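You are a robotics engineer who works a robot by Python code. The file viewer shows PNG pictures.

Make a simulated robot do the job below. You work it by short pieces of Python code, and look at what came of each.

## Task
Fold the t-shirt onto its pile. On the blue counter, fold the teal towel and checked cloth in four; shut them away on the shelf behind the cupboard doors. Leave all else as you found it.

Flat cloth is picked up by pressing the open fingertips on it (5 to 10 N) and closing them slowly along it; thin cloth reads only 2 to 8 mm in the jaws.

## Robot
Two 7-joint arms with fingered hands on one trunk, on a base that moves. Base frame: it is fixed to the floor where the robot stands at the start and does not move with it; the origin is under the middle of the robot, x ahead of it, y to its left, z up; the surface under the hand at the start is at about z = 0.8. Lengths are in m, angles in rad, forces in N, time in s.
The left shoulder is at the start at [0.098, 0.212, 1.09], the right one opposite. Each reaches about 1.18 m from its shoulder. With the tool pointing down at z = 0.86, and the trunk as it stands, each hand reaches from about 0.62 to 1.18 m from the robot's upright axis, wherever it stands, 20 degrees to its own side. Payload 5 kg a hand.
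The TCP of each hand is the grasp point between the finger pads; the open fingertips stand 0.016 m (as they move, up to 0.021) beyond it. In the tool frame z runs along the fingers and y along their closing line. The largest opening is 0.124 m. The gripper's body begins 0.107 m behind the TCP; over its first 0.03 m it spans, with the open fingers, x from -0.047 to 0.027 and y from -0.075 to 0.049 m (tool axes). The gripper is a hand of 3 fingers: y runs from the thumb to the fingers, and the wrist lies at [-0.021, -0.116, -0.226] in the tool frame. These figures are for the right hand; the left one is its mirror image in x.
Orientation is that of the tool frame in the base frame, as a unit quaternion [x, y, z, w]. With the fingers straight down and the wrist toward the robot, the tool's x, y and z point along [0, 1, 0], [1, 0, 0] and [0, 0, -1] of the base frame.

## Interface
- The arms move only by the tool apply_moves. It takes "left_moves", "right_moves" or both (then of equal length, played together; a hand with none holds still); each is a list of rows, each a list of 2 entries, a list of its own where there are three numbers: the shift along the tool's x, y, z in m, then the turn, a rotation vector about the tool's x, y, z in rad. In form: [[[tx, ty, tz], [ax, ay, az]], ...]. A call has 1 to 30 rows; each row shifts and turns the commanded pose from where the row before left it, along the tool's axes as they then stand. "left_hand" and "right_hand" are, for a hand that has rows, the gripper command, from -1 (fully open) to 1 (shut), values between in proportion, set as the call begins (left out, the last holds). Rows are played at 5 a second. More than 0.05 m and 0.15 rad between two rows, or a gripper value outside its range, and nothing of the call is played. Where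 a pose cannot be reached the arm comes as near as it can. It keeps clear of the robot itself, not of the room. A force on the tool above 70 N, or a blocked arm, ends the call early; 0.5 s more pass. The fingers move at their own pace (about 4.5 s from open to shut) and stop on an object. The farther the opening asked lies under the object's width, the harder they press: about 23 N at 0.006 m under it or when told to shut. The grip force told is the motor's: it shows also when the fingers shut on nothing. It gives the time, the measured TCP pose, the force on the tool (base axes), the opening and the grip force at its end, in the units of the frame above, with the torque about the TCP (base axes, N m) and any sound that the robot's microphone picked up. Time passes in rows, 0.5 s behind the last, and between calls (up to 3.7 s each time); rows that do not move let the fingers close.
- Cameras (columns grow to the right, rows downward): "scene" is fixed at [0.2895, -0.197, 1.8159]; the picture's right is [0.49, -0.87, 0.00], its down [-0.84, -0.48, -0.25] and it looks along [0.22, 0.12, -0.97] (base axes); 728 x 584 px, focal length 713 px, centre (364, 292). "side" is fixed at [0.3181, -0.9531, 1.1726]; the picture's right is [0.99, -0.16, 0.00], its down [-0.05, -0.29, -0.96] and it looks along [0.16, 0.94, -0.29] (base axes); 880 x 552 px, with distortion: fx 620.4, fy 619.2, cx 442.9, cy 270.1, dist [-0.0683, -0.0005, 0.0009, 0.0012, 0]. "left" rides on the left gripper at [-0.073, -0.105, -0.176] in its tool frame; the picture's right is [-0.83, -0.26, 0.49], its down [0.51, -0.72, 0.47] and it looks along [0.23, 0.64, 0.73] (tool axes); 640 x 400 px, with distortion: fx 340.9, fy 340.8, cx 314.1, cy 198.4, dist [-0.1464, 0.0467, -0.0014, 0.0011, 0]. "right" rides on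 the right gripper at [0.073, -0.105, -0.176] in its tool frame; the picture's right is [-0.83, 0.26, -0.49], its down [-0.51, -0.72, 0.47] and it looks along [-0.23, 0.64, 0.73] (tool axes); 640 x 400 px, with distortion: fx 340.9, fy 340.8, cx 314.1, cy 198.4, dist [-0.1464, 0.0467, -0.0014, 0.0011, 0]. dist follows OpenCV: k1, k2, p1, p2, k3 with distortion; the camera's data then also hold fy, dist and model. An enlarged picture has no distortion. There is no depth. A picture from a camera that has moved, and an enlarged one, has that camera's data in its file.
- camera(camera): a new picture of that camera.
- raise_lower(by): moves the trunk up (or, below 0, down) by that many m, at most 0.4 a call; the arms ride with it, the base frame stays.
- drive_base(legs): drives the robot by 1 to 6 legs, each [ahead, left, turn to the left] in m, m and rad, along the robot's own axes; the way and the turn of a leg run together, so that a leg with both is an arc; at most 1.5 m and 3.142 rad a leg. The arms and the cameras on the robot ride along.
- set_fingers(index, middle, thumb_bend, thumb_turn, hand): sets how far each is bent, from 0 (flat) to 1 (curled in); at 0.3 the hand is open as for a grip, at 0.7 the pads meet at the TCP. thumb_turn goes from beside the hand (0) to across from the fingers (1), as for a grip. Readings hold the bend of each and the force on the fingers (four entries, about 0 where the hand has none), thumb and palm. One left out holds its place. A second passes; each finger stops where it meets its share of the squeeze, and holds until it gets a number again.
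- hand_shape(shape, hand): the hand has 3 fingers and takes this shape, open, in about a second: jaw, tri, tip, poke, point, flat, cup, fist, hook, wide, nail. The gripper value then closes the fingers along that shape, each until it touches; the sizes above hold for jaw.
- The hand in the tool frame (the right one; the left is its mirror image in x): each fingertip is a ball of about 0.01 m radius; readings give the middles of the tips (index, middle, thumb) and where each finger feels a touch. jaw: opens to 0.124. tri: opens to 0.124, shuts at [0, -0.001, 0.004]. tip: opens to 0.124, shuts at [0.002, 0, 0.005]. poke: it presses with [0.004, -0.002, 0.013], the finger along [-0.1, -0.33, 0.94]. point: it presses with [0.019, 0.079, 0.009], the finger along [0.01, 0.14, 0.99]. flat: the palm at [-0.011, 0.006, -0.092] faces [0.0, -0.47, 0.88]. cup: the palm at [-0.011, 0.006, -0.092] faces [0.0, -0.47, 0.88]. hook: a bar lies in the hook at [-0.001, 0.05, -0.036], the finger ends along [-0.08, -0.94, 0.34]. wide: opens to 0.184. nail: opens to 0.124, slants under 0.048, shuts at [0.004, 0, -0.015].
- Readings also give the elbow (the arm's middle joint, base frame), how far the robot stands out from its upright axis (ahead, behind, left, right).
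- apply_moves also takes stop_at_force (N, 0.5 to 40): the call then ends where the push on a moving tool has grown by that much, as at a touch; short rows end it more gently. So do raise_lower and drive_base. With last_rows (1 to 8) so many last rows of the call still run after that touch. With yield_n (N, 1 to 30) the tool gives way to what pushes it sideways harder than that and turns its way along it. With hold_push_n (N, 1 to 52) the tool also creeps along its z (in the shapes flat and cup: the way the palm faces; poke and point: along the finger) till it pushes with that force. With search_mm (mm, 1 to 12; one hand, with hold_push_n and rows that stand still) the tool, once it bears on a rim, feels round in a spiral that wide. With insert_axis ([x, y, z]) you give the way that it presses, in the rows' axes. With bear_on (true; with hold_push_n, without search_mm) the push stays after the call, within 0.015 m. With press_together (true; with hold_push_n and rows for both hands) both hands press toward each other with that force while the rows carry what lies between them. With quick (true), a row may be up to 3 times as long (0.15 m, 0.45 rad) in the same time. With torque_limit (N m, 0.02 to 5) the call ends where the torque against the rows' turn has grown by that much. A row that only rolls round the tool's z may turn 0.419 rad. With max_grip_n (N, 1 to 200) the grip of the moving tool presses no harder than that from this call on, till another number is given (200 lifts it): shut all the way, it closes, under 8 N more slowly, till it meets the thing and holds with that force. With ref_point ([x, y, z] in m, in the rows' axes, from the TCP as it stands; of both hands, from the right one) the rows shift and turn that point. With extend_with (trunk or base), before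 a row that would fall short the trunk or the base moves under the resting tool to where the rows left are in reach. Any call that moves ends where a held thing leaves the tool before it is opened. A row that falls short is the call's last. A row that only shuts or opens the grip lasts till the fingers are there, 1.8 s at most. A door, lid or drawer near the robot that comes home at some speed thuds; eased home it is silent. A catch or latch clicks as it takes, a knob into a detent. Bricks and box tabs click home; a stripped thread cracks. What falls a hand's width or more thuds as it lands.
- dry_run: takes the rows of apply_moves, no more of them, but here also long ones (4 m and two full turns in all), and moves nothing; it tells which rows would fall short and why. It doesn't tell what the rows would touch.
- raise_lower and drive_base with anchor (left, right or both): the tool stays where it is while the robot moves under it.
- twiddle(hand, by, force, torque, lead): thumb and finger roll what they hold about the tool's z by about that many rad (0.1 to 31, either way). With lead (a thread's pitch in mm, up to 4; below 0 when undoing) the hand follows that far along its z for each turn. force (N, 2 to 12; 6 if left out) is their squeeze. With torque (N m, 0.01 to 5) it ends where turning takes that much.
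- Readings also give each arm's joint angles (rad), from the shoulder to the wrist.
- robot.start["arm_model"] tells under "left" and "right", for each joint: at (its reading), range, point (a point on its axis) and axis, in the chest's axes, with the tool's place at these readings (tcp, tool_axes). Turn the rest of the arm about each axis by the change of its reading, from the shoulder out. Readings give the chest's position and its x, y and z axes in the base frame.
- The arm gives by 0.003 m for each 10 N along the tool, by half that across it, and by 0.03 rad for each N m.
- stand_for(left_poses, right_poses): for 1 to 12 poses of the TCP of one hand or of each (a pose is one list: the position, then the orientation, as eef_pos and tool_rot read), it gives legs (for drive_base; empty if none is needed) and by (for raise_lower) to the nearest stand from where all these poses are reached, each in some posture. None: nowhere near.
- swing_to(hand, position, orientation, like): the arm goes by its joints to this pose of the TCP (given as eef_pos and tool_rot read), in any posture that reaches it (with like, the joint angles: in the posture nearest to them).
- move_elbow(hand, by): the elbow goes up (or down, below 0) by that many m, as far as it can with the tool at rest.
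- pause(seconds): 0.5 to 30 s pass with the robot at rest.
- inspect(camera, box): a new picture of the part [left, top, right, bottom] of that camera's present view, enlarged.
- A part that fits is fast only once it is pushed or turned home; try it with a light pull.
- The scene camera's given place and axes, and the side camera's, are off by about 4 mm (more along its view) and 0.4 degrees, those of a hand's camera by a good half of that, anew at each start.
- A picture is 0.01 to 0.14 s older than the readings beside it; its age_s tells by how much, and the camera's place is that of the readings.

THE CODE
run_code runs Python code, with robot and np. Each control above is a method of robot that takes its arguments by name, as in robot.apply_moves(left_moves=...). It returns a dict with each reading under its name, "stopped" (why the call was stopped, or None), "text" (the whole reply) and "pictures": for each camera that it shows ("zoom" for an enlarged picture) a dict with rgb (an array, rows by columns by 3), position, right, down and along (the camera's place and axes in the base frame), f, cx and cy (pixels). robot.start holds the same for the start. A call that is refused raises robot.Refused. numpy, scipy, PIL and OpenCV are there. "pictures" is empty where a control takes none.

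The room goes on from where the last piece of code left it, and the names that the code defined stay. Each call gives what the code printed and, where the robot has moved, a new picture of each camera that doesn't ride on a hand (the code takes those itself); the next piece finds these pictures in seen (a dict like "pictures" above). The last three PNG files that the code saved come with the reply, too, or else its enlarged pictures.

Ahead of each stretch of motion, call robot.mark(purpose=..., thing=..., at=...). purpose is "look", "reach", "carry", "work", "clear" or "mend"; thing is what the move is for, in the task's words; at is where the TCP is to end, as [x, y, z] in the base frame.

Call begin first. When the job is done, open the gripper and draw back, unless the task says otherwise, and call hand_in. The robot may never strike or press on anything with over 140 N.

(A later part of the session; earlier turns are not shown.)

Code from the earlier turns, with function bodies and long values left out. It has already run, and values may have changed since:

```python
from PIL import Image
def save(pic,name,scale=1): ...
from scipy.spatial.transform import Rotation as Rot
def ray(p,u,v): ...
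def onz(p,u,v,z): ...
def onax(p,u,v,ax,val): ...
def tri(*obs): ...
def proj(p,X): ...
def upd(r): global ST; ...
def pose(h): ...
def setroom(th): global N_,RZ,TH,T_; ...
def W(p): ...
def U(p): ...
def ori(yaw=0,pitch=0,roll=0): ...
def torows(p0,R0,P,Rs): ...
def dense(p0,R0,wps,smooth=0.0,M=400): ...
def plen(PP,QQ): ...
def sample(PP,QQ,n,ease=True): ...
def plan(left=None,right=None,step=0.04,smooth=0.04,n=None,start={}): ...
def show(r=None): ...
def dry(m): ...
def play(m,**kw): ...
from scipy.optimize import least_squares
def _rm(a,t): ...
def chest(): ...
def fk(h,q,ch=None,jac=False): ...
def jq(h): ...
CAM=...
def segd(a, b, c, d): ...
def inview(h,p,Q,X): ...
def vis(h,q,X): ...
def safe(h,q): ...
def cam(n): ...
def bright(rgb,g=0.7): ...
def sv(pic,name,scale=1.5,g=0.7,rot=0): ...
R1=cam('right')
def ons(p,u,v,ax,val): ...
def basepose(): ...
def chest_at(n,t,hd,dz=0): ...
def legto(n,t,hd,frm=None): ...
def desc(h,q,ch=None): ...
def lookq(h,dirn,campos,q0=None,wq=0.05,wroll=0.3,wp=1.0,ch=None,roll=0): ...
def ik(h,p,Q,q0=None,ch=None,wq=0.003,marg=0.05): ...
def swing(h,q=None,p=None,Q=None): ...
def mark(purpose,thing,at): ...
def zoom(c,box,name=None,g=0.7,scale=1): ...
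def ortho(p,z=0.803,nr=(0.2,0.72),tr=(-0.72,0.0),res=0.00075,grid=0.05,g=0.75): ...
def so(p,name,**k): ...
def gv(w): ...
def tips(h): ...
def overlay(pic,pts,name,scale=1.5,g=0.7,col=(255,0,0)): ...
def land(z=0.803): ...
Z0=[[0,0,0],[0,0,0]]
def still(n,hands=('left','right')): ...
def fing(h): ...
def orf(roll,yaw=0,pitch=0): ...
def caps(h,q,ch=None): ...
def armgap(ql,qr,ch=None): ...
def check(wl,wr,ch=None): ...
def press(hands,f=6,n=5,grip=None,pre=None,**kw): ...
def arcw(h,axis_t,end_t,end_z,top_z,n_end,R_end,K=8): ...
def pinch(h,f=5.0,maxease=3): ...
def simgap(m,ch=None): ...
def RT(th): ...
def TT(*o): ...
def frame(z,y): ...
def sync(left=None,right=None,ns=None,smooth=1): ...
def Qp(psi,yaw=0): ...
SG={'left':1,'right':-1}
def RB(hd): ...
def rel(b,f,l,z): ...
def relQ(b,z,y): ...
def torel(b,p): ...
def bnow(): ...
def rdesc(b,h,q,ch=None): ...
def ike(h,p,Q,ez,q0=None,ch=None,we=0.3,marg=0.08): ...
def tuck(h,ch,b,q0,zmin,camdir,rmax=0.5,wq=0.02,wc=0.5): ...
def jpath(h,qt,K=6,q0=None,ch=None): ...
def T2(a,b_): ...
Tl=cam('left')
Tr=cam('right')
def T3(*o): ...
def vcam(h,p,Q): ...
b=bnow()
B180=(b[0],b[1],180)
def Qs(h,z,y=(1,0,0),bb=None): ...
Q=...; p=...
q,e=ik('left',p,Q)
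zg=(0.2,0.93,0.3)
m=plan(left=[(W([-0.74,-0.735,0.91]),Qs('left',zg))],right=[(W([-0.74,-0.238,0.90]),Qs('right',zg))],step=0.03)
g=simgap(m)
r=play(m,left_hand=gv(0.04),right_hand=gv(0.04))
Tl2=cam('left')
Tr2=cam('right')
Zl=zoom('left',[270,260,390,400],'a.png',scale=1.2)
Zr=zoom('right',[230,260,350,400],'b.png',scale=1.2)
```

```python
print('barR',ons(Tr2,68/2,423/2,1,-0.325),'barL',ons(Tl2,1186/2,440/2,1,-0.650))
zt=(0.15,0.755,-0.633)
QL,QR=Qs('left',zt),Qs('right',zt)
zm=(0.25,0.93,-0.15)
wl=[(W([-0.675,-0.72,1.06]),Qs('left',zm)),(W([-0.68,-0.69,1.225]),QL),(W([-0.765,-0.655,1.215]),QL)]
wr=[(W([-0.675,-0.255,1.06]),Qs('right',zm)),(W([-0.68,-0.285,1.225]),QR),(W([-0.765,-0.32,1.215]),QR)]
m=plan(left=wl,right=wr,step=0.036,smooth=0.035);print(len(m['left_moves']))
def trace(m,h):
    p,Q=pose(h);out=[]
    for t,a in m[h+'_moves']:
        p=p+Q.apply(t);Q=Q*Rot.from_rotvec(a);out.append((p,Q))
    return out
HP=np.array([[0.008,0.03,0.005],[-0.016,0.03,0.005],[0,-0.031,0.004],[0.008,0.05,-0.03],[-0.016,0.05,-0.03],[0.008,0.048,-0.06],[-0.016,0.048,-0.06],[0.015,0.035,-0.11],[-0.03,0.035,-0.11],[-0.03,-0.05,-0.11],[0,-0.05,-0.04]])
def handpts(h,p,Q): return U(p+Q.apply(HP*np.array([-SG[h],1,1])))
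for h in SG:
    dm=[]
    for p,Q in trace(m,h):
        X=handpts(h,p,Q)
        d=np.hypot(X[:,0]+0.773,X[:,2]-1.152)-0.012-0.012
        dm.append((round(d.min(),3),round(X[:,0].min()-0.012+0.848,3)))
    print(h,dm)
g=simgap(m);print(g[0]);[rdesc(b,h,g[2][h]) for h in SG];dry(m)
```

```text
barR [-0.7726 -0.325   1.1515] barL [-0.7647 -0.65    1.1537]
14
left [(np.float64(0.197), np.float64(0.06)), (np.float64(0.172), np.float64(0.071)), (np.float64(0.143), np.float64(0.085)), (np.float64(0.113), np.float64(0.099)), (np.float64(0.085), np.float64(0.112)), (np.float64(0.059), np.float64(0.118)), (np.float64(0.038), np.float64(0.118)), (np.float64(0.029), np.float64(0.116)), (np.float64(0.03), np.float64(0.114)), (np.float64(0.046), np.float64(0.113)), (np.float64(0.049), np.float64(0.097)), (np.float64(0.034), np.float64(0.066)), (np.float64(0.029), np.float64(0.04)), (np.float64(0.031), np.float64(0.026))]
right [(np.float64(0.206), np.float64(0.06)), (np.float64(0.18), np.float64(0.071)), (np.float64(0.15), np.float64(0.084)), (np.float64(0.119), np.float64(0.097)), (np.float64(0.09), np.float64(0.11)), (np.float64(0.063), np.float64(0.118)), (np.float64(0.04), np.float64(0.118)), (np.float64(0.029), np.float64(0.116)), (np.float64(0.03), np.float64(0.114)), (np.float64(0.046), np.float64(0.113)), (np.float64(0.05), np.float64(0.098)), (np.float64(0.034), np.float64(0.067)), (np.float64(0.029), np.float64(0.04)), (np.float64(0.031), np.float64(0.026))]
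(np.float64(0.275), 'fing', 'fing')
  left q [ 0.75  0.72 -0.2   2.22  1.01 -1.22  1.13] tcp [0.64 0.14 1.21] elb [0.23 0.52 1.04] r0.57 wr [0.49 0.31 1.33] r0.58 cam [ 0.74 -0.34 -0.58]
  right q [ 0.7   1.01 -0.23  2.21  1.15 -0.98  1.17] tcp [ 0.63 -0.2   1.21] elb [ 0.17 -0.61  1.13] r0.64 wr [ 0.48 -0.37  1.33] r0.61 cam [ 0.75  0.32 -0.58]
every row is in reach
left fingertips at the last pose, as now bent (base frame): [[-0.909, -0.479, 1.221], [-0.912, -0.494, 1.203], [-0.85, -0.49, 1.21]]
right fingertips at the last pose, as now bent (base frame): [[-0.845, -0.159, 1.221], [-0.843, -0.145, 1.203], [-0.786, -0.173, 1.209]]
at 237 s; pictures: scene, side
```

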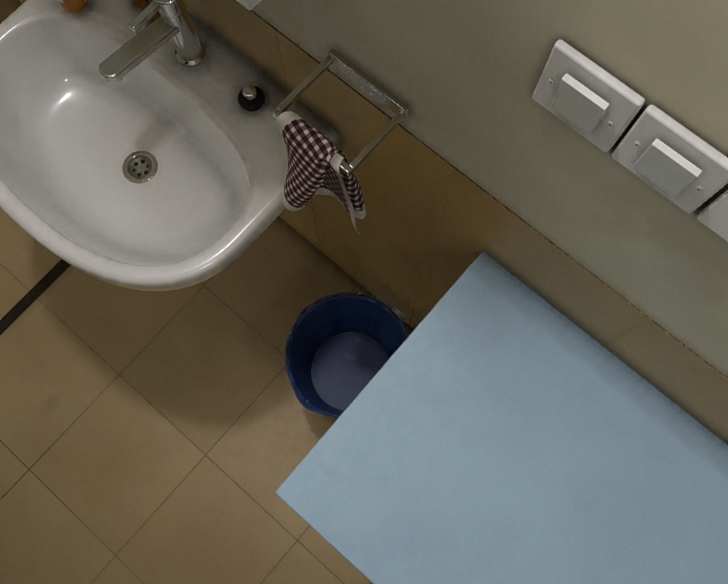

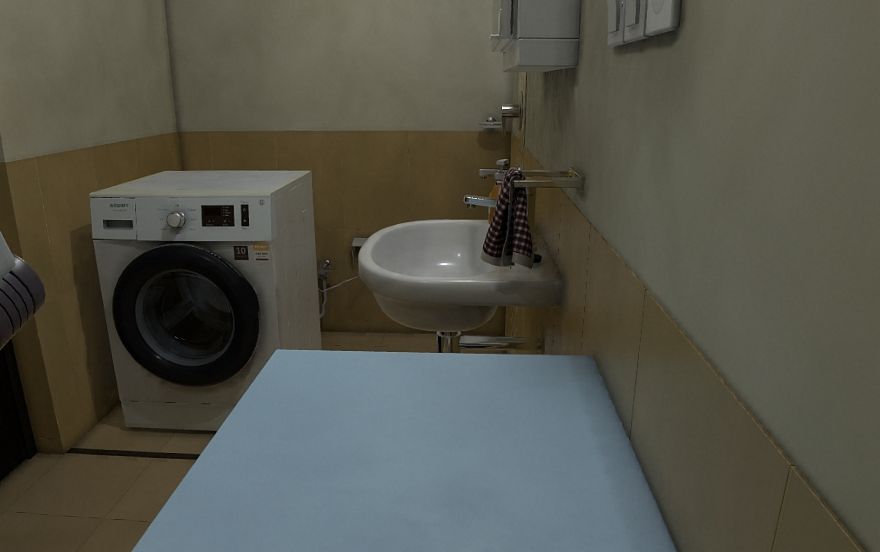

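```python
c0=np.array(robot.start['chest position']);C0=np.array(robot.start['chest axes']).T
print(c0,Rot.from_matrix(C0).as_euler('ZYX',degrees=True), torel(bnow(),chest()[0]),Rot.from_matrix(chest()[1]).as_euler('ZYX',degrees=True))
p0_=Rot.from_matrix(C0).as_euler('ZYX',degrees=True)[1];p1_=Rot.from_matrix(chest()[1]).as_euler('ZYX',degrees=True)[1]
def chest2(n,t,hd,up):
    "up = trunk height over the start"
    f=np.interp(up,[-0.3,0,0.1,0.25],[c0[0]+0.08,c0[0],0.065,0.012]);z=c0[2]+up*1.02
    pit=np.interp(up,[-0.3,0,0.1,0.25],[p0_+20,p0_,p1_+15,p1_])
    return W(np.array([n,t,0])+RB(hd).apply([f,0,z])),(RZ*RB(hd)*Rot.from_euler('y',pit,degrees=True)).as_matrix()
def RN(th): return Rot.from_rotvec(N_*np.radians(th))   # + tips the top toward -t
B0=(0,0,0)
def simseq(seq,ch,ql=None,qr=None,ez=None,verbose=True):
    ql=jq('left') if ql is None else ql;qr=jq('right') if qr is None else qr
    for nm,a,b_ in seq:
        e1=e2=0
        if a is not None: ql,e1=ik('left',W(a[0]),a[1],ql,ch)
        if b_ is not None: qr,e2=ik('right',W(b_[0]),b_[1],qr,ch)
        if verbose:
            print(nm,'err %.3f %.3f'%(e1,e2),armgap(ql,qr,ch))
            for h,q in(('left',ql),('right',qr)):
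                p,Q,pts=fk(h,q,ch);print('   ',h[0],np.round(q,2),'elb',U(pts[3]).round(2),'wr',U(pts[5]).round(2))
    return ql,qr
QL0,QR0=Qs('left',zt,bb=B0),Qs('right',zt,bb=B0)
PL,PR=RT(55)*QL0,RT(55)*QR0
print(U(PR.apply([0,0,1])).round(2),U(PR.apply([0,1,0])).round(2))
tl,tr=-0.17,-0.45
Qn=lambda roll: RN(roll)*ori(0,75)
seq=[('carry',([0.2,tl,1.02],QL0),([0.2,tr,1.02],QR0)),('lay',([0.36,tl,0.92],RT(25)*QL0),([0.36,tr,0.92],RT(25)*QR0)),('down',([0.46,tl,0.85],PL),([0.46,tr,0.85],PR)),
('mid',([0.25,tl-0.08,0.95],ori(-20,50)),None),('near',([0.21,tr,0.80],Qn(0)),None)]
for k in (1,2,3,4):
    a=np.pi*k/4;t=(tl+tr)/2+(tr-tl)/2*np.cos(a);z=0.83+0.13*np.sin(a)
    seq.append(('flip%d'%k,([0.21,t,z],Qn(-160*k/4)),([0.46,t,z+0.01],RN(-115*k/4)*PR)))
ch=chest2(-0.32,-0.22,0,0.15)
ql,qr=simseq(seq,ch,g[2]['left'],g[2]['right'])
```

```text
[0.0823 0.0001 1.1022] [ 0.0029 35.9646 -0.    ] [0.0111 0.0005 1.3512] [169.5866  14.4455   0.0037]
[-0.43  0.76 -0.49] [ 0.65 -0.12 -0.75]
carry err 0.042 0.000 (np.float64(0.224), 'fing', 'fing')
    l [ 0.59  0.67 -0.27  2.46  0.77 -1.12  1.2 ] elb [-0.16  0.28  0.88] wr [0.1  0.02 1.12]
    r [ 0.14  0.87  0.32  2.46  1.18 -0.94  0.93] elb [-0.31 -0.81  0.95] wr [ 0.05 -0.62  1.14]
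lay err 0.000 0.000 (np.float64(0.22), 'fing', 'fing')
    l [ 0.86  0.53 -0.4   2.02  0.9  -1.35  1.22] elb [-0.05  0.22  0.88] wr [0.27 0.   1.09]
    r [ 0.73  0.73 -0.14  1.93  1.19 -1.33  0.95] elb [-0.11 -0.75  0.91] wr [ 0.27 -0.62  1.09]
down err 0.000 0.000 (np.float64(0.22), 'fing', 'fing')
    l [ 1.13  0.35 -0.46  1.39  1.09 -1.62  1.17] elb [0.07 0.14 0.92] wr [0.47 0.   1.04]
    r [ 1.12  0.54 -0.35  1.3   1.21 -1.68  0.95] elb [ 0.04 -0.67  0.95] wr [ 0.47 -0.62  1.04]
mid err 0.000 0.000 (np.float64(0.247), 'fing', 'fing')
    l [ 0.6   0.56 -0.86  2.42 -0.56 -0.93  0.94] elb [-0.16  0.22  0.84] wr [ 0.03 -0.15  1.01]
    r [ 1.12  0.54 -0.35  1.3   1.21 -1.68  0.95] elb [ 0.04 -0.67  0.95] wr [ 0.47 -0.62  1.04]
near err 0.000 0.000 (np.float64(0.151), 'palm', 'elbow')
    l [ 0.7   0.1  -1.41  1.62 -1.68 -1.42  1.64] elb [-0.12  0.    0.79] wr [-0.04 -0.43  0.75]
    r [ 1.12  0.54 -0.35  1.3   1.21 -1.68  0.95] elb [ 0.04 -0.67  0.95] wr [ 0.47 -0.62  1.04]
flip1 err 0.000 0.000 (np.float64(0.085), 'cam', 'upper')
    l [ 0.65  0.08 -1.3   1.87 -1.61 -1.53  2.03] elb [-0.14 -0.    0.78] wr [-0.04 -0.43  0.87]
    r [ 1.34  0.5  -0.59  1.48  0.91 -1.95  1.21] elb [ 0.1  -0.65  1.01] wr [ 0.47 -0.47  1.18]
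flip2 err 0.000 0.000 (np.float64(0.163), 'cam', 'upper')
    l [ 0.55  0.15 -1.15  2.1  -1.46 -1.58  2.54] elb [-0.18  0.03  0.77] wr [-0.04 -0.36  0.93]
    r [ 1.88  0.41 -1.45  1.41  1.15 -1.96  1.59] elb [ 0.2  -0.59  1.2 ] wr [ 0.47 -0.24  1.22]
flip3 err 0.000 0.000 (np.float64(0.19), 'fing', 'fing')
    l [-0.06 -0.22 -0.57  2.25 -1.38 -0.8   2.95] elb [-0.44 -0.13  0.82] wr [-0.04 -0.27  0.93]
    r [ 2.09 -0.08 -2.1   1.03  1.42 -1.96  1.66] elb [ 0.22 -0.36  1.27] wr [ 0.47 -0.03  1.12]
flip4 err 0.014 0.062 (np.float64(0.158), 'fing', 'bulge')
    l [-0.18 -0.35 -0.28  2.24 -0.62 -0.48  2.95] elb [-0.48 -0.18  0.86] wr [-0.04 -0.19  0.88]
    r [ 1.93 -0.35 -2.51  0.76  1.43 -1.96  1.59] elb [ 0.18 -0.25  1.19] wr [0.44 0.03 0.95]
at 237 s; pictures: none, as the robot has not moved
```

```python
def test(pit,tot,base,up,ntot=150,yawn=0,pn=70):
    ch=chest2(*base,up);PL,PR=RT(pit)*QL0,RT(pit)*QR0
    Qn=lambda roll: RN(roll)*ori(yawn,pn)
    ql=ike('left',W([0.21,tr,0.80]),Qn(0),0.95,np.array([0.7,0.6,-0.8,1.7,1.4,0.9,-1.4]),ch)[0]
    qr=ike('right',W([0.46,tr,0.85]),PR,1.15,np.array([1.4,0.6,-0.8,1.4,1.2,-1.4,0.95]),ch)[0]
    seq=[('near',([0.21,tr,0.80],Qn(0)),([0.46,tr,0.85],PR))]
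    for k in (1,2,3,4):
        a=np.pi*k/4;t=(tl+tr)/2+(tr-tl)/2*np.cos(a);z=0.83+0.13*np.sin(a)
        seq.append(('flip%d'%k,([0.21,t,z],Qn(-ntot*k/4)),([0.46,t,z+0.01],RN(-tot*k/4)*PR)))
    return simseq(seq,ch,ql,qr)
test(25,105,(-0.33,-0.22,0),0.15);
print(jq('left'),jq('right'))
```

```text
near err 0.000 0.000 (np.float64(0.195), 'fing', 'fing')
    l [ 1.21  0.05 -1.96  1.66  2.06  1.93 -1.42] elb [ 0.06 -0.02  0.9 ] wr [-0.04 -0.43  0.77]
    r [ 1.64  1.02 -1.56  1.56  1.78 -0.56  0.85] elb [ 0.   -0.82  1.15] wr [ 0.37 -0.62  1.02]
flip1 err 0.000 0.000 (np.float64(0.188), 'fing', 'wrist')
    l [ 1.13  0.14 -1.71  1.92  1.96  1.96 -1.08] elb [0.04 0.02 0.88] wr [-0.04 -0.41  0.88]
    r [ 1.9   0.92 -1.62  1.74  1.22 -1.01  1.35] elb [ 0.05 -0.79  1.21] wr [ 0.37 -0.49  1.16]
flip2 err 0.000 0.000 (np.float64(0.188), 'fing', 'wrist')
    l [ 1.01  0.3  -1.54  2.14  2.    1.95 -0.54] elb [-0.01  0.1   0.86] wr [-0.04 -0.34  0.93]
    r [ 2.07  0.57 -1.75  1.71  1.07 -1.46  1.51] elb [ 0.16 -0.66  1.27] wr [ 0.37 -0.28  1.21]
flip3 err 0.000 0.000 (np.float64(0.17), 'fing', 'bulge')
    l [ 0.82  0.49 -1.38  2.24  2.13  1.8   0.17] elb [-0.09  0.19  0.85] wr [-0.04 -0.25  0.91]
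    r [ 2.07  0.15 -1.91  1.44  1.01 -1.77  1.5 ] elb [ 0.21 -0.47  1.27] wr [ 0.37 -0.08  1.13]
flip4 err 0.000 0.000 (np.float64(0.139), 'fing', 'bulge')
    l [ 0.66  0.58 -1.27  2.16  2.22  1.52  0.92] elb [-0.16  0.22  0.84] wr [-0.04 -0.2   0.85]
    r [ 1.89 -0.2  -2.16  1.    0.9  -1.91  1.32] elb [ 0.19 -0.31  1.18] wr [0.37 0.04 0.96]
[ 0.168  0.222  0.166  1.583  2.096 -0.902  0.024] [ 0.145  0.328  0.169  1.529  2.25  -0.904 -0.052]
at 237 s; pictures: none, as the robot has not moved
```

```python
wl=[(W([-0.672,-0.72,1.06]),Qs('left',zm)),(W([-0.675,-0.69,1.222]),QL),(W([-0.752,-0.655,1.212]),QL)]
wr=[(W([-0.675,-0.255,1.06]),Qs('right',zm)),(W([-0.68,-0.285,1.222]),QR),(W([-0.757,-0.32,1.212]),QR)]
m=plan(left=wl,right=wr,step=0.034,smooth=0.035)
mark('reach','teal towel',wr[-1][0])
r=play(m);show(r)
Tl3=cam('left');Tr3=cam('right');sv(Tl3,'a.png',2);sv(Tr3,'b.png',2)
```

```text
stopped: None | clock 241.0 | sound []
left room [-0.7534 -0.655   1.2122] z-ax [-0.15  0.76 -0.63] y-ax [-0.99 -0.12  0.1 ] F [ 1.2 -0.8 -1.6] w 0.0396 gf 0.0 elb [-0.34 -1.06  1.06]
right room [-0.7597 -0.318   1.2108] z-ax [-0.15 -0.76 -0.63] y-ax [-0.99  0.12  0.09] F [-0.8  0.1  1.9] w 0.0395 gf 0.0 elb [-0.3   0.11  1.14]
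base room [-0.1283 -0.5078] 181.0 chest [-0.14   -0.5085  1.3511] out [0.7, 0.26, 0.64, 0.72]
at 241 s; pictures: scene, side, a.png, b.png
```

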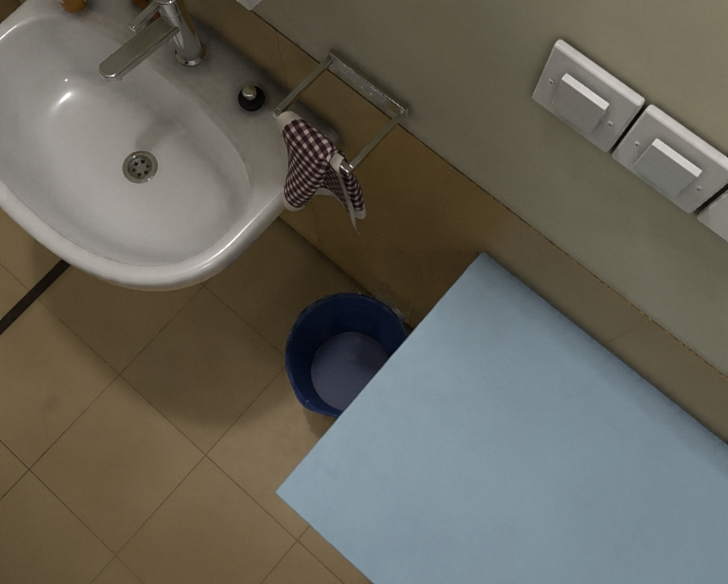

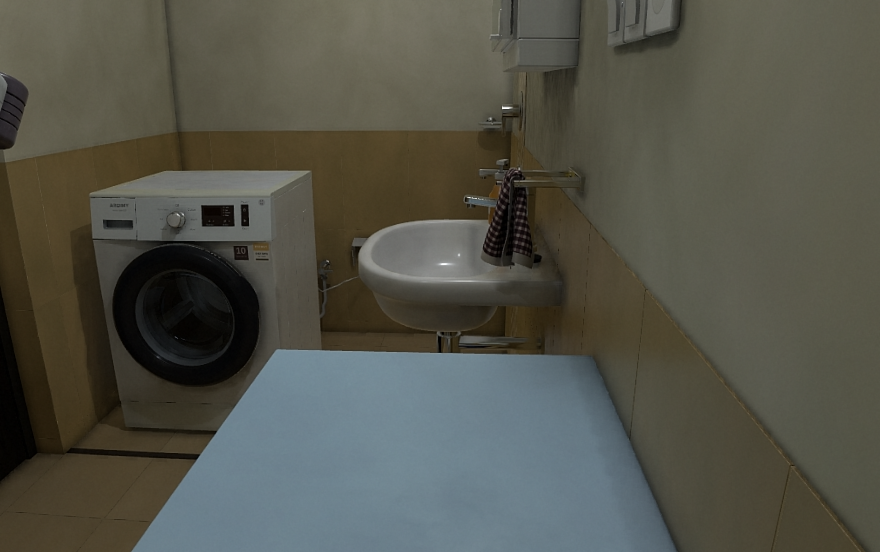

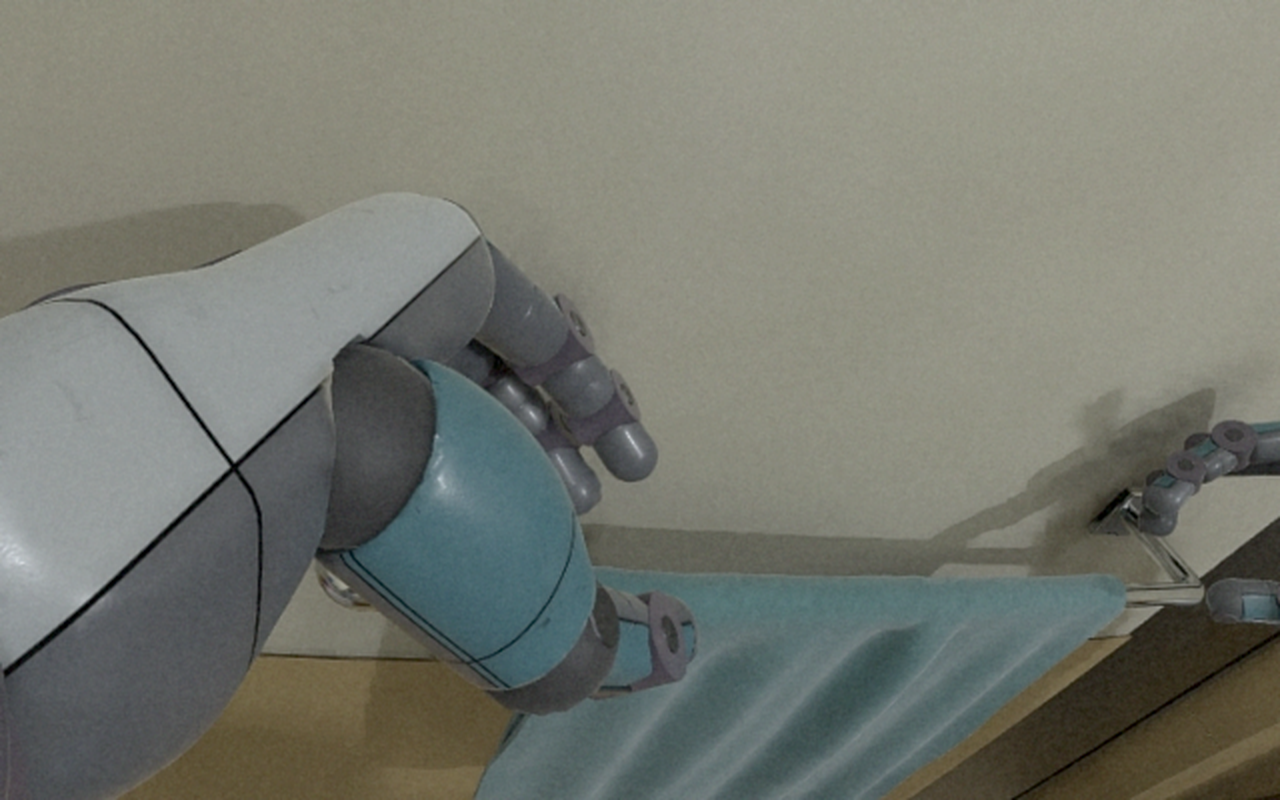

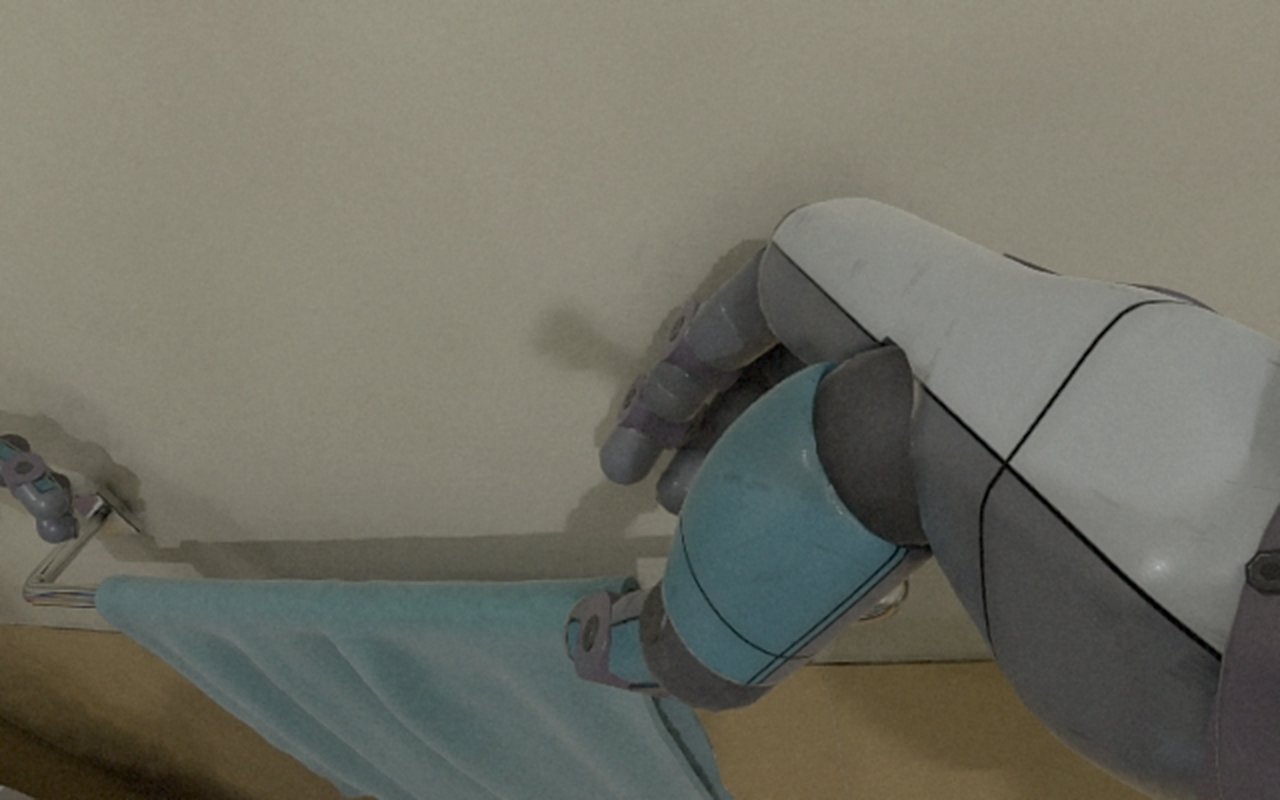

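```python
def fitbar(obs,x0=(-0.77,1.15,0.0),t0=-0.5):
    def f(x):
        a=np.array([x[0],t0,x[1]]);d=np.array([x[2],1,0]);d=d/np.linalg.norm(d);r=[]
        for p,u,v in obs:
            o,e=ray(p,u/2,v/2);o=U(o);e=U(e);nn=np.cross(e,d);nn/=np.linalg.norm(nn);r.append((o-a)@nn)
        return np.r_[r,0.02*x[2]]
    s=least_squares(f,x0);return s.x.round(4),s.fun.round(4)
print('left',fitbar([(Tl2,1190,432),(Tl2,1243,290),(Tl3,1135,596),(Tl3,1190,595),(Tl3,360,597),(Tl,905,35),(Tl,880,5)],t0=-0.63))
print('right',fitbar([(Tr2,65,415),(Tr2,15,285),(Tr3,45,597),(Tr3,92,598),(Tr3,872,606),(Tr,62,388)],t0=-0.345))
print('edge R own',T3((Tr2,36,430),(Tr3,636,590)), ons(Tr3,632/2,578/2,2,1.158))
print('edge L own',T3((Tl2,1215,440),(Tl,934,24)),T3((Tl2,1215,440),(Tr3,100,585)))
print('wall L',T3((Tl2,1182,126),(Tr3,100,492)))
print(jq('left'),jq('right'))
```

```text
left (array([-0.7667,  1.1529, -0.0081]), array([-0.0021, -0.0007, -0.0005,  0.0002, -0.0019,  0.0016,  0.0014, -0.0002]))
right (array([-0.7727,  1.1554, -0.0016]), array([ 0.0022,  0.0022, -0.0003, -0.0004,  0.0038, -0.0044, -0.    ]))
edge R own (array([-0.7694, -0.332 ,  1.1679]), array([0.0013, 0.0013])) [-0.7831 -0.3384  1.158 ]
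edge L own (array([-0.7585, -0.6525,  1.1623]), array([0.0003, 0.0003])) (array([-0.7662, -0.6397,  1.1771]), array([0.0029, 0.0029]))
wall L (array([-0.8449, -0.7545,  1.1792]), array([0.0091, 0.0091]))
[ 0.731  0.782 -0.223  2.251  1.019 -1.164  1.171] [ 0.691  1.066 -0.258  2.224  1.157 -0.925  1.208]
at 241 s; pictures: none, as the robot has not moved
```

```python
gl=np.array([-0.767,-0.626,1.156]);gr=np.array([-0.773,-0.355,1.160])
m=plan(left=[(W(gl+[0,-0.016,0.036]),QL),(W(gl),QL)],right=[(W(gr+[0,0.016,0.036]),QR),(W(gr),QR)],n=6,smooth=0.01)
mark('reach','teal towel',W(gr))
r=play(m,stop_at_force=10);show(r)
Zl=zoom('left',[260,190,400,350],'a.png',scale=1.3);Zr=zoom('right',[240,190,380,350],'b.png',scale=1.3)
a=zoom('left',[520,230,640,340]);b2=zoom('right',[0,230,120,340])
Image.fromarray(np.hstack([bright(a['rgb'],0.7),bright(b2['rgb'],0.7)])).save('c.png')
```

```text
stopped: None | clock 244.2 | sound []
left room [-0.7665 -0.6264  1.1561] z-ax [-0.15  0.76 -0.63] y-ax [-0.99 -0.12  0.1 ] F [ 1.4 -0.8 -1.7] w 0.0396 gf 0.0 elb [-0.33 -1.03  1.03]
right room [-0.7731 -0.3549  1.1604] z-ax [-0.15 -0.75 -0.64] y-ax [-0.99  0.12  0.1 ] F [0.4 0.9 1.5] w 0.0399 gf 0.1 elb [-0.32  0.09  1.1 ]
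base room [-0.1282 -0.5078] 181.0 chest [-0.1395 -0.5084  1.3511] out [0.71, 0.26, 0.61, 0.7]
at 244 s; pictures: scene, side, a.png, b.png, c.png
```

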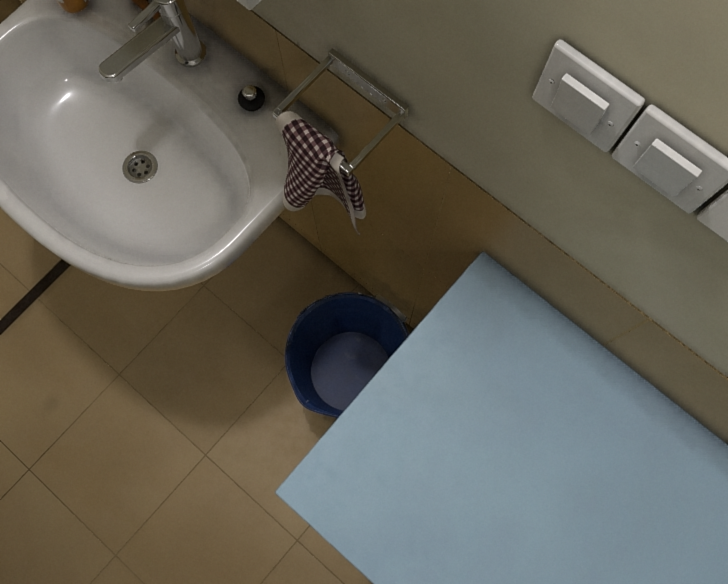

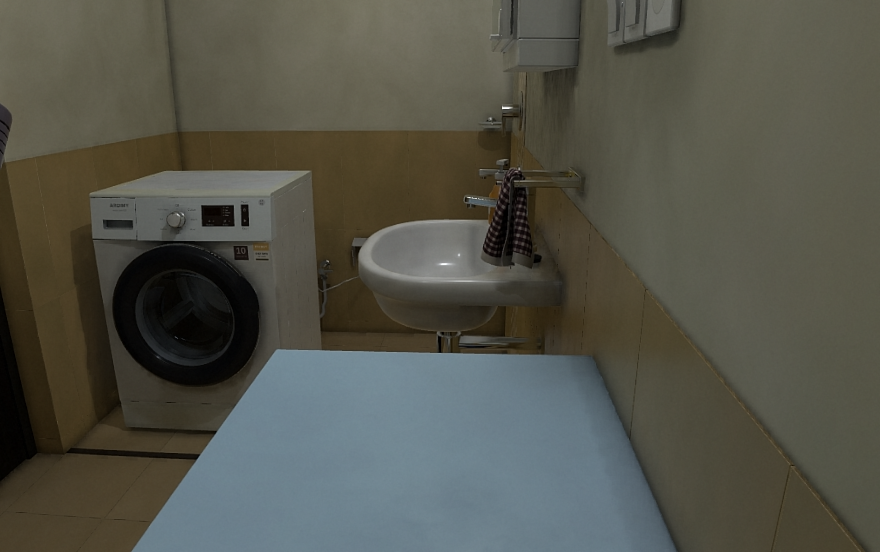

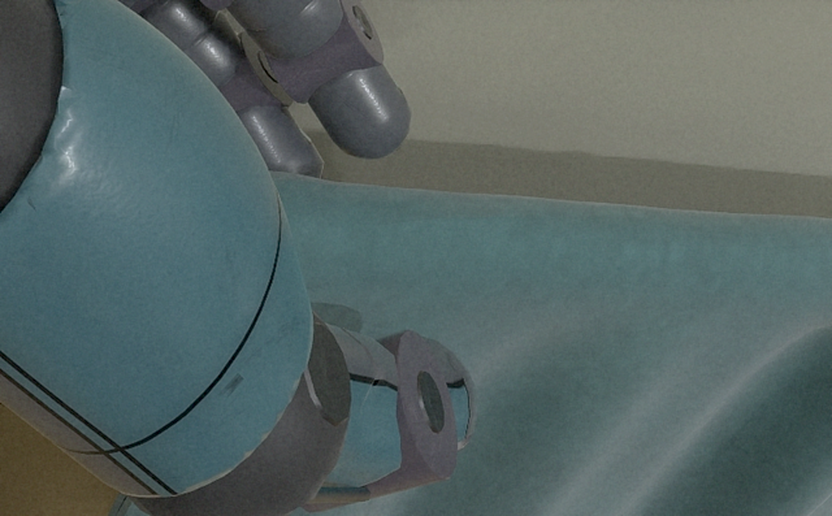

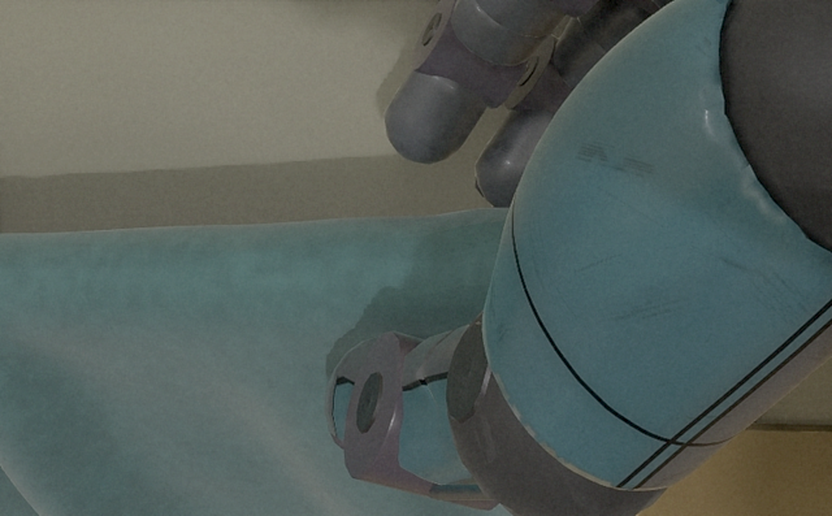

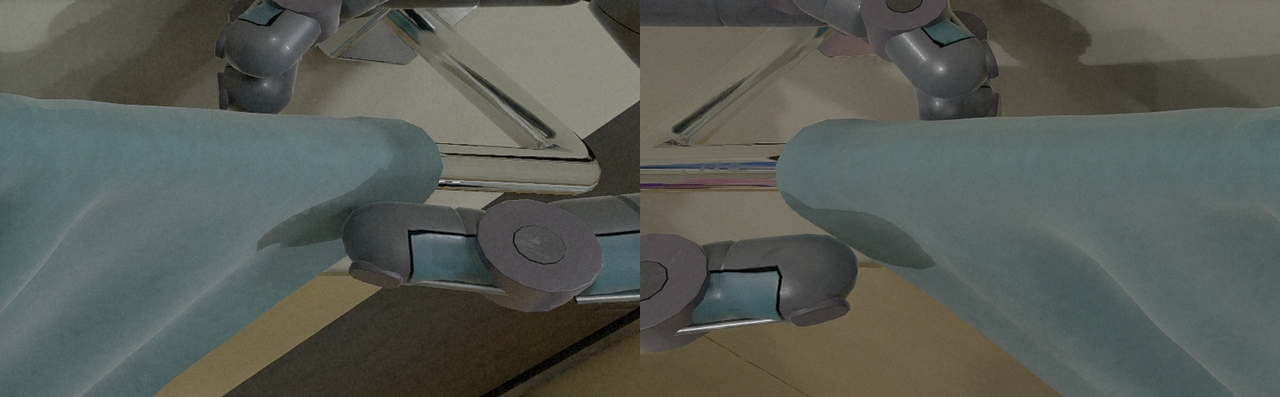

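```python
print('right tips told',U(tips('right')).round(4),'\nproj in left',proj(a,tips('right'))[0].round())
print('bar proj in left',proj(a,W(np.array([[-0.773,-0.331,1.158],[-0.773,-0.25,1.158]])))[0].round())
print('left tips told',U(tips('left')).round(4),'\nproj in right',(proj(b2,tips('left'))[0]+[640,0]).round())
print('bar proj in right',(proj(b2,W(np.array([[-0.767,-0.65,1.153],[-0.767,-0.72,1.153]])))[0]+[640,0]).round())
for nm,Z_,uv,c in(('L',Zl,[(330,181),(600,205)],(-0.767,1.153)),('R',Zr,[(480,210),(200,229)],(-0.773,1.158))):
    for u,v in uv:
        o,e=ray(Z_,u/1.3,v/1.3);o=U(o);e=U(e);nn=np.cross(e,[0,1,0]);nn/=np.linalg.norm(nn);print(nm,nn.round(2),(o-np.array([c[0],0,c[1]]))@nn)
print(a['f'],U(a['position']),U(b2['position']))
```

```text
right tips told [[-0.8036 -0.3596  1.1664]
 [-0.803  -0.3454  1.1492]
 [-0.7432 -0.3613  1.1538]] 
proj in left [[278.  43.]
 [270.  85.]
 [407. 243.]]
bar proj in left [[400. 147.]
 [563. 157.]]
left tips told [[-0.7972 -0.6206  1.1626]
 [-0.7964 -0.6361  1.1435]
 [-0.7359 -0.6198  1.1499]] 
proj in right [[975.  85.]
 [984. 130.]
 [832. 299.]]
bar proj in right [[850. 193.]
 [705. 197.]]
L [ 0.73  0.   -0.68] -0.015040498201603431
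L [ 0.73  0.   -0.68] -0.014131139842662795
R [ 0.75  0.   -0.67] -0.008767555850764492
R [ 0.75  0.   -0.66] -0.007950258935733296
1067.7 [-0.6361 -0.7007  1.3144] [-0.643  -0.2809  1.3172]
at 244 s; pictures: none, as the robot has not moved
```

```python
gl2=gl+[0,0,-0.001];gr2=gr+[0.0035,0,-0.0045]
m=plan(left=[(W(gl2),QL)],right=[(W(gr2),QR)],n=2)
m={k:v+[Z0]*4 for k,v in m.items()}
r=play(m,left_hand=1,right_hand=1,max_grip_n=10);show(r);fing('left');fing('right')
print([l for l in r['text'].split('\n') if 'touch' in l])
def cross(name='c.png',bl=[520,230,640,340],br=[0,230,120,340]):
    a=zoom('left',bl);b2=zoom('right',br)
    Image.fromarray(np.hstack([bright(a['rgb'],0.7),bright(b2['rgb'],0.7)])).save(name);return a,b2
cross('a.png',[260,190,400,350],[240,190,380,350]);cross();
```

```text
stopped: None | clock 246.7 | sound []
left room [-0.7681 -0.6256  1.1537] z-ax [-0.15  0.76 -0.64] y-ax [-0.99 -0.12  0.09] F [ 0.1 -0.4 -1.4] w 0.008 gf 9.8 elb [-0.33 -1.03  1.03]
right room [-0.7691 -0.3551  1.1556] z-ax [-0.15 -0.76 -0.63] y-ax [-0.99  0.12  0.1 ] F [-3.5 -1.5  0.3] w 0.0056 gf 10.0 elb [-0.31  0.09  1.1 ]
base room [-0.1282 -0.5078] 181.0 chest [-0.1404 -0.5083  1.3512] out [0.7, 0.26, 0.61, 0.7]
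left tips [[-0.0077, 0.0175, 0.0054], [0.0161, 0.0121, 0.0064], [0.0006, -0.0166, 0.0043]] ff [0.1, 0.1, 0.2, 0.0, 0.0, 0.0] bend [0.64, 0.67, 0.67, 1.0]
right tips [[0.0072, 0.0147, 0.0056], [-0.0147, 0.0057, 0.0049], [-0.0003, -0.02, 0.0041]] ff [0.0, 0.1, 0.0, 0.0, 0.1, 0.1] bend [0.65, 0.71, 0.65, 1.0]
[]
at 247 s; pictures: scene, side, a.png, c.png
```

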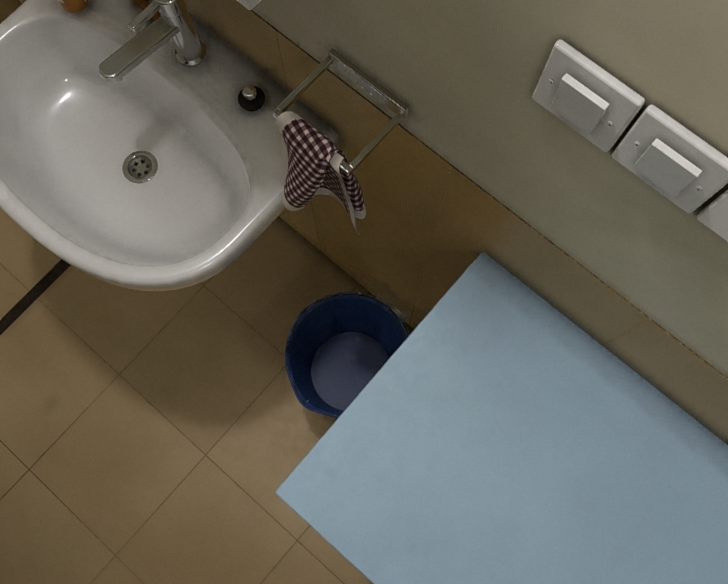

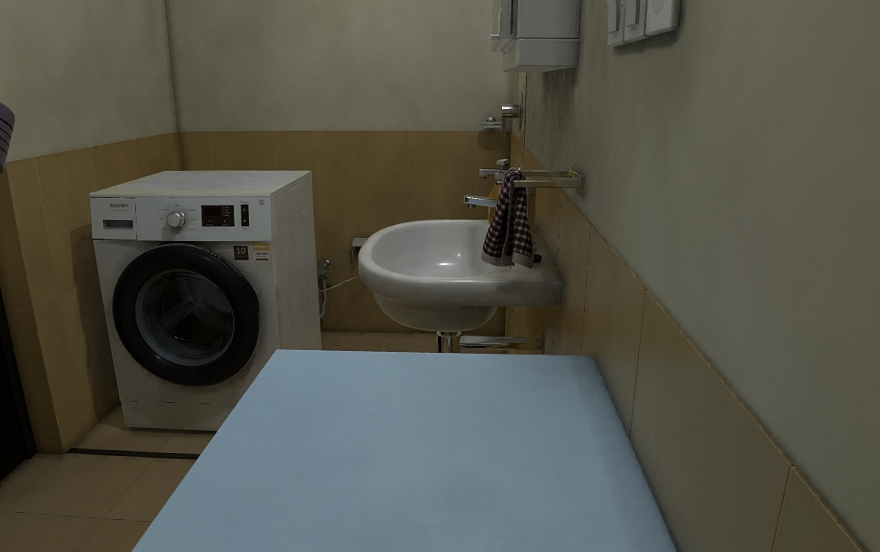

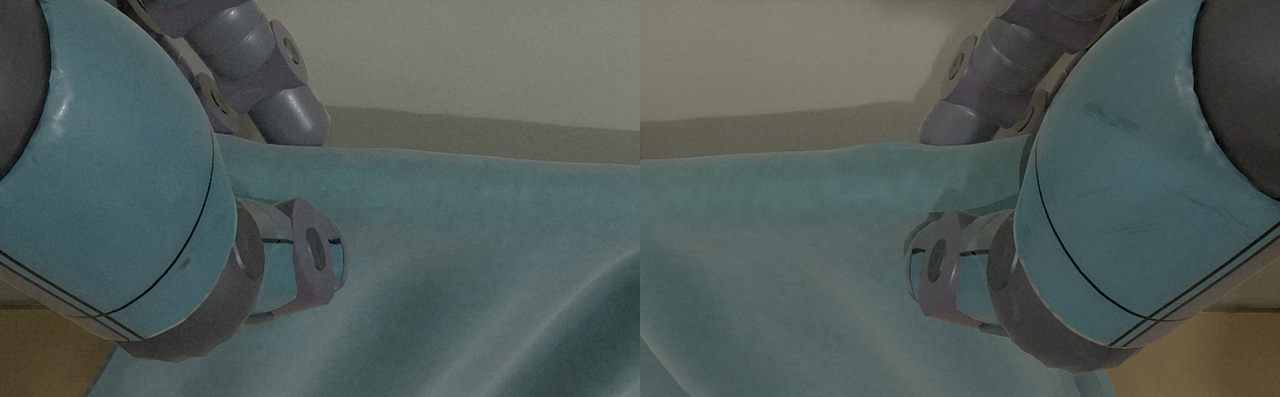

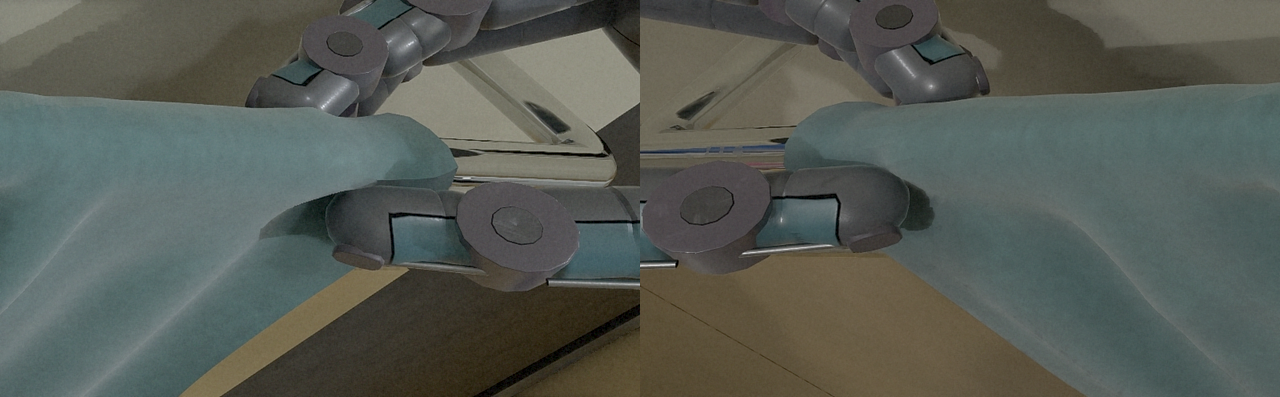

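```python
m=sync(left=[(W(gl2+[0,0,0.028]),QL)],right=[(W(gr2+[0,0,0.030]),QR)],ns=[13],smooth=0)
mark('carry','teal towel',W(gr2+[0,0,0.03]))
r=play(m,stop_at_force=18);show(r);fing('left');fing('right')
cross('a.png',[260,190,400,350],[240,190,380,350]);cross();
```

```text
stopped: None | clock 250.2 | sound []
left room [-0.7663 -0.6269  1.185 ] z-ax [-0.15  0.76 -0.63] y-ax [-0.99 -0.11  0.1 ] F [-1.5 -0.5  0.6] w 0.0046 gf 10.1 elb [-0.35 -1.03  1.04]
right room [-0.771  -0.3547  1.1884] z-ax [-0.15 -0.76 -0.63] y-ax [-0.99  0.11  0.1 ] F [-5.5  0.1  4.2] w 0.002 gf 10.4 elb [-0.33  0.09  1.11]
base room [-0.1281 -0.5078] 181.0 chest [-0.1401 -0.5085  1.3512] out [0.7, 0.26, 0.61, 0.7]
left tips [[-0.0081, 0.0125, 0.0046], [0.0163, 0.01, 0.0058], [0.0002, -0.0099, 0.002]] ff [0.0, 0.1, 0.0, 0.0, 0.0, 0.0] bend [0.7, 0.69, 0.68, 1.0]
right tips [[0.0087, 0.0067, 0.0045], [-0.016, 0.0066, 0.0059], [-0.0004, -0.015, 0.0031]] ff [0.0, 0.0, 0.1, 0.0, 0.0, 0.0] bend [0.71, 0.7, 0.67, 1.0]
at 251 s; pictures: scene, side, a.png, c.png
```

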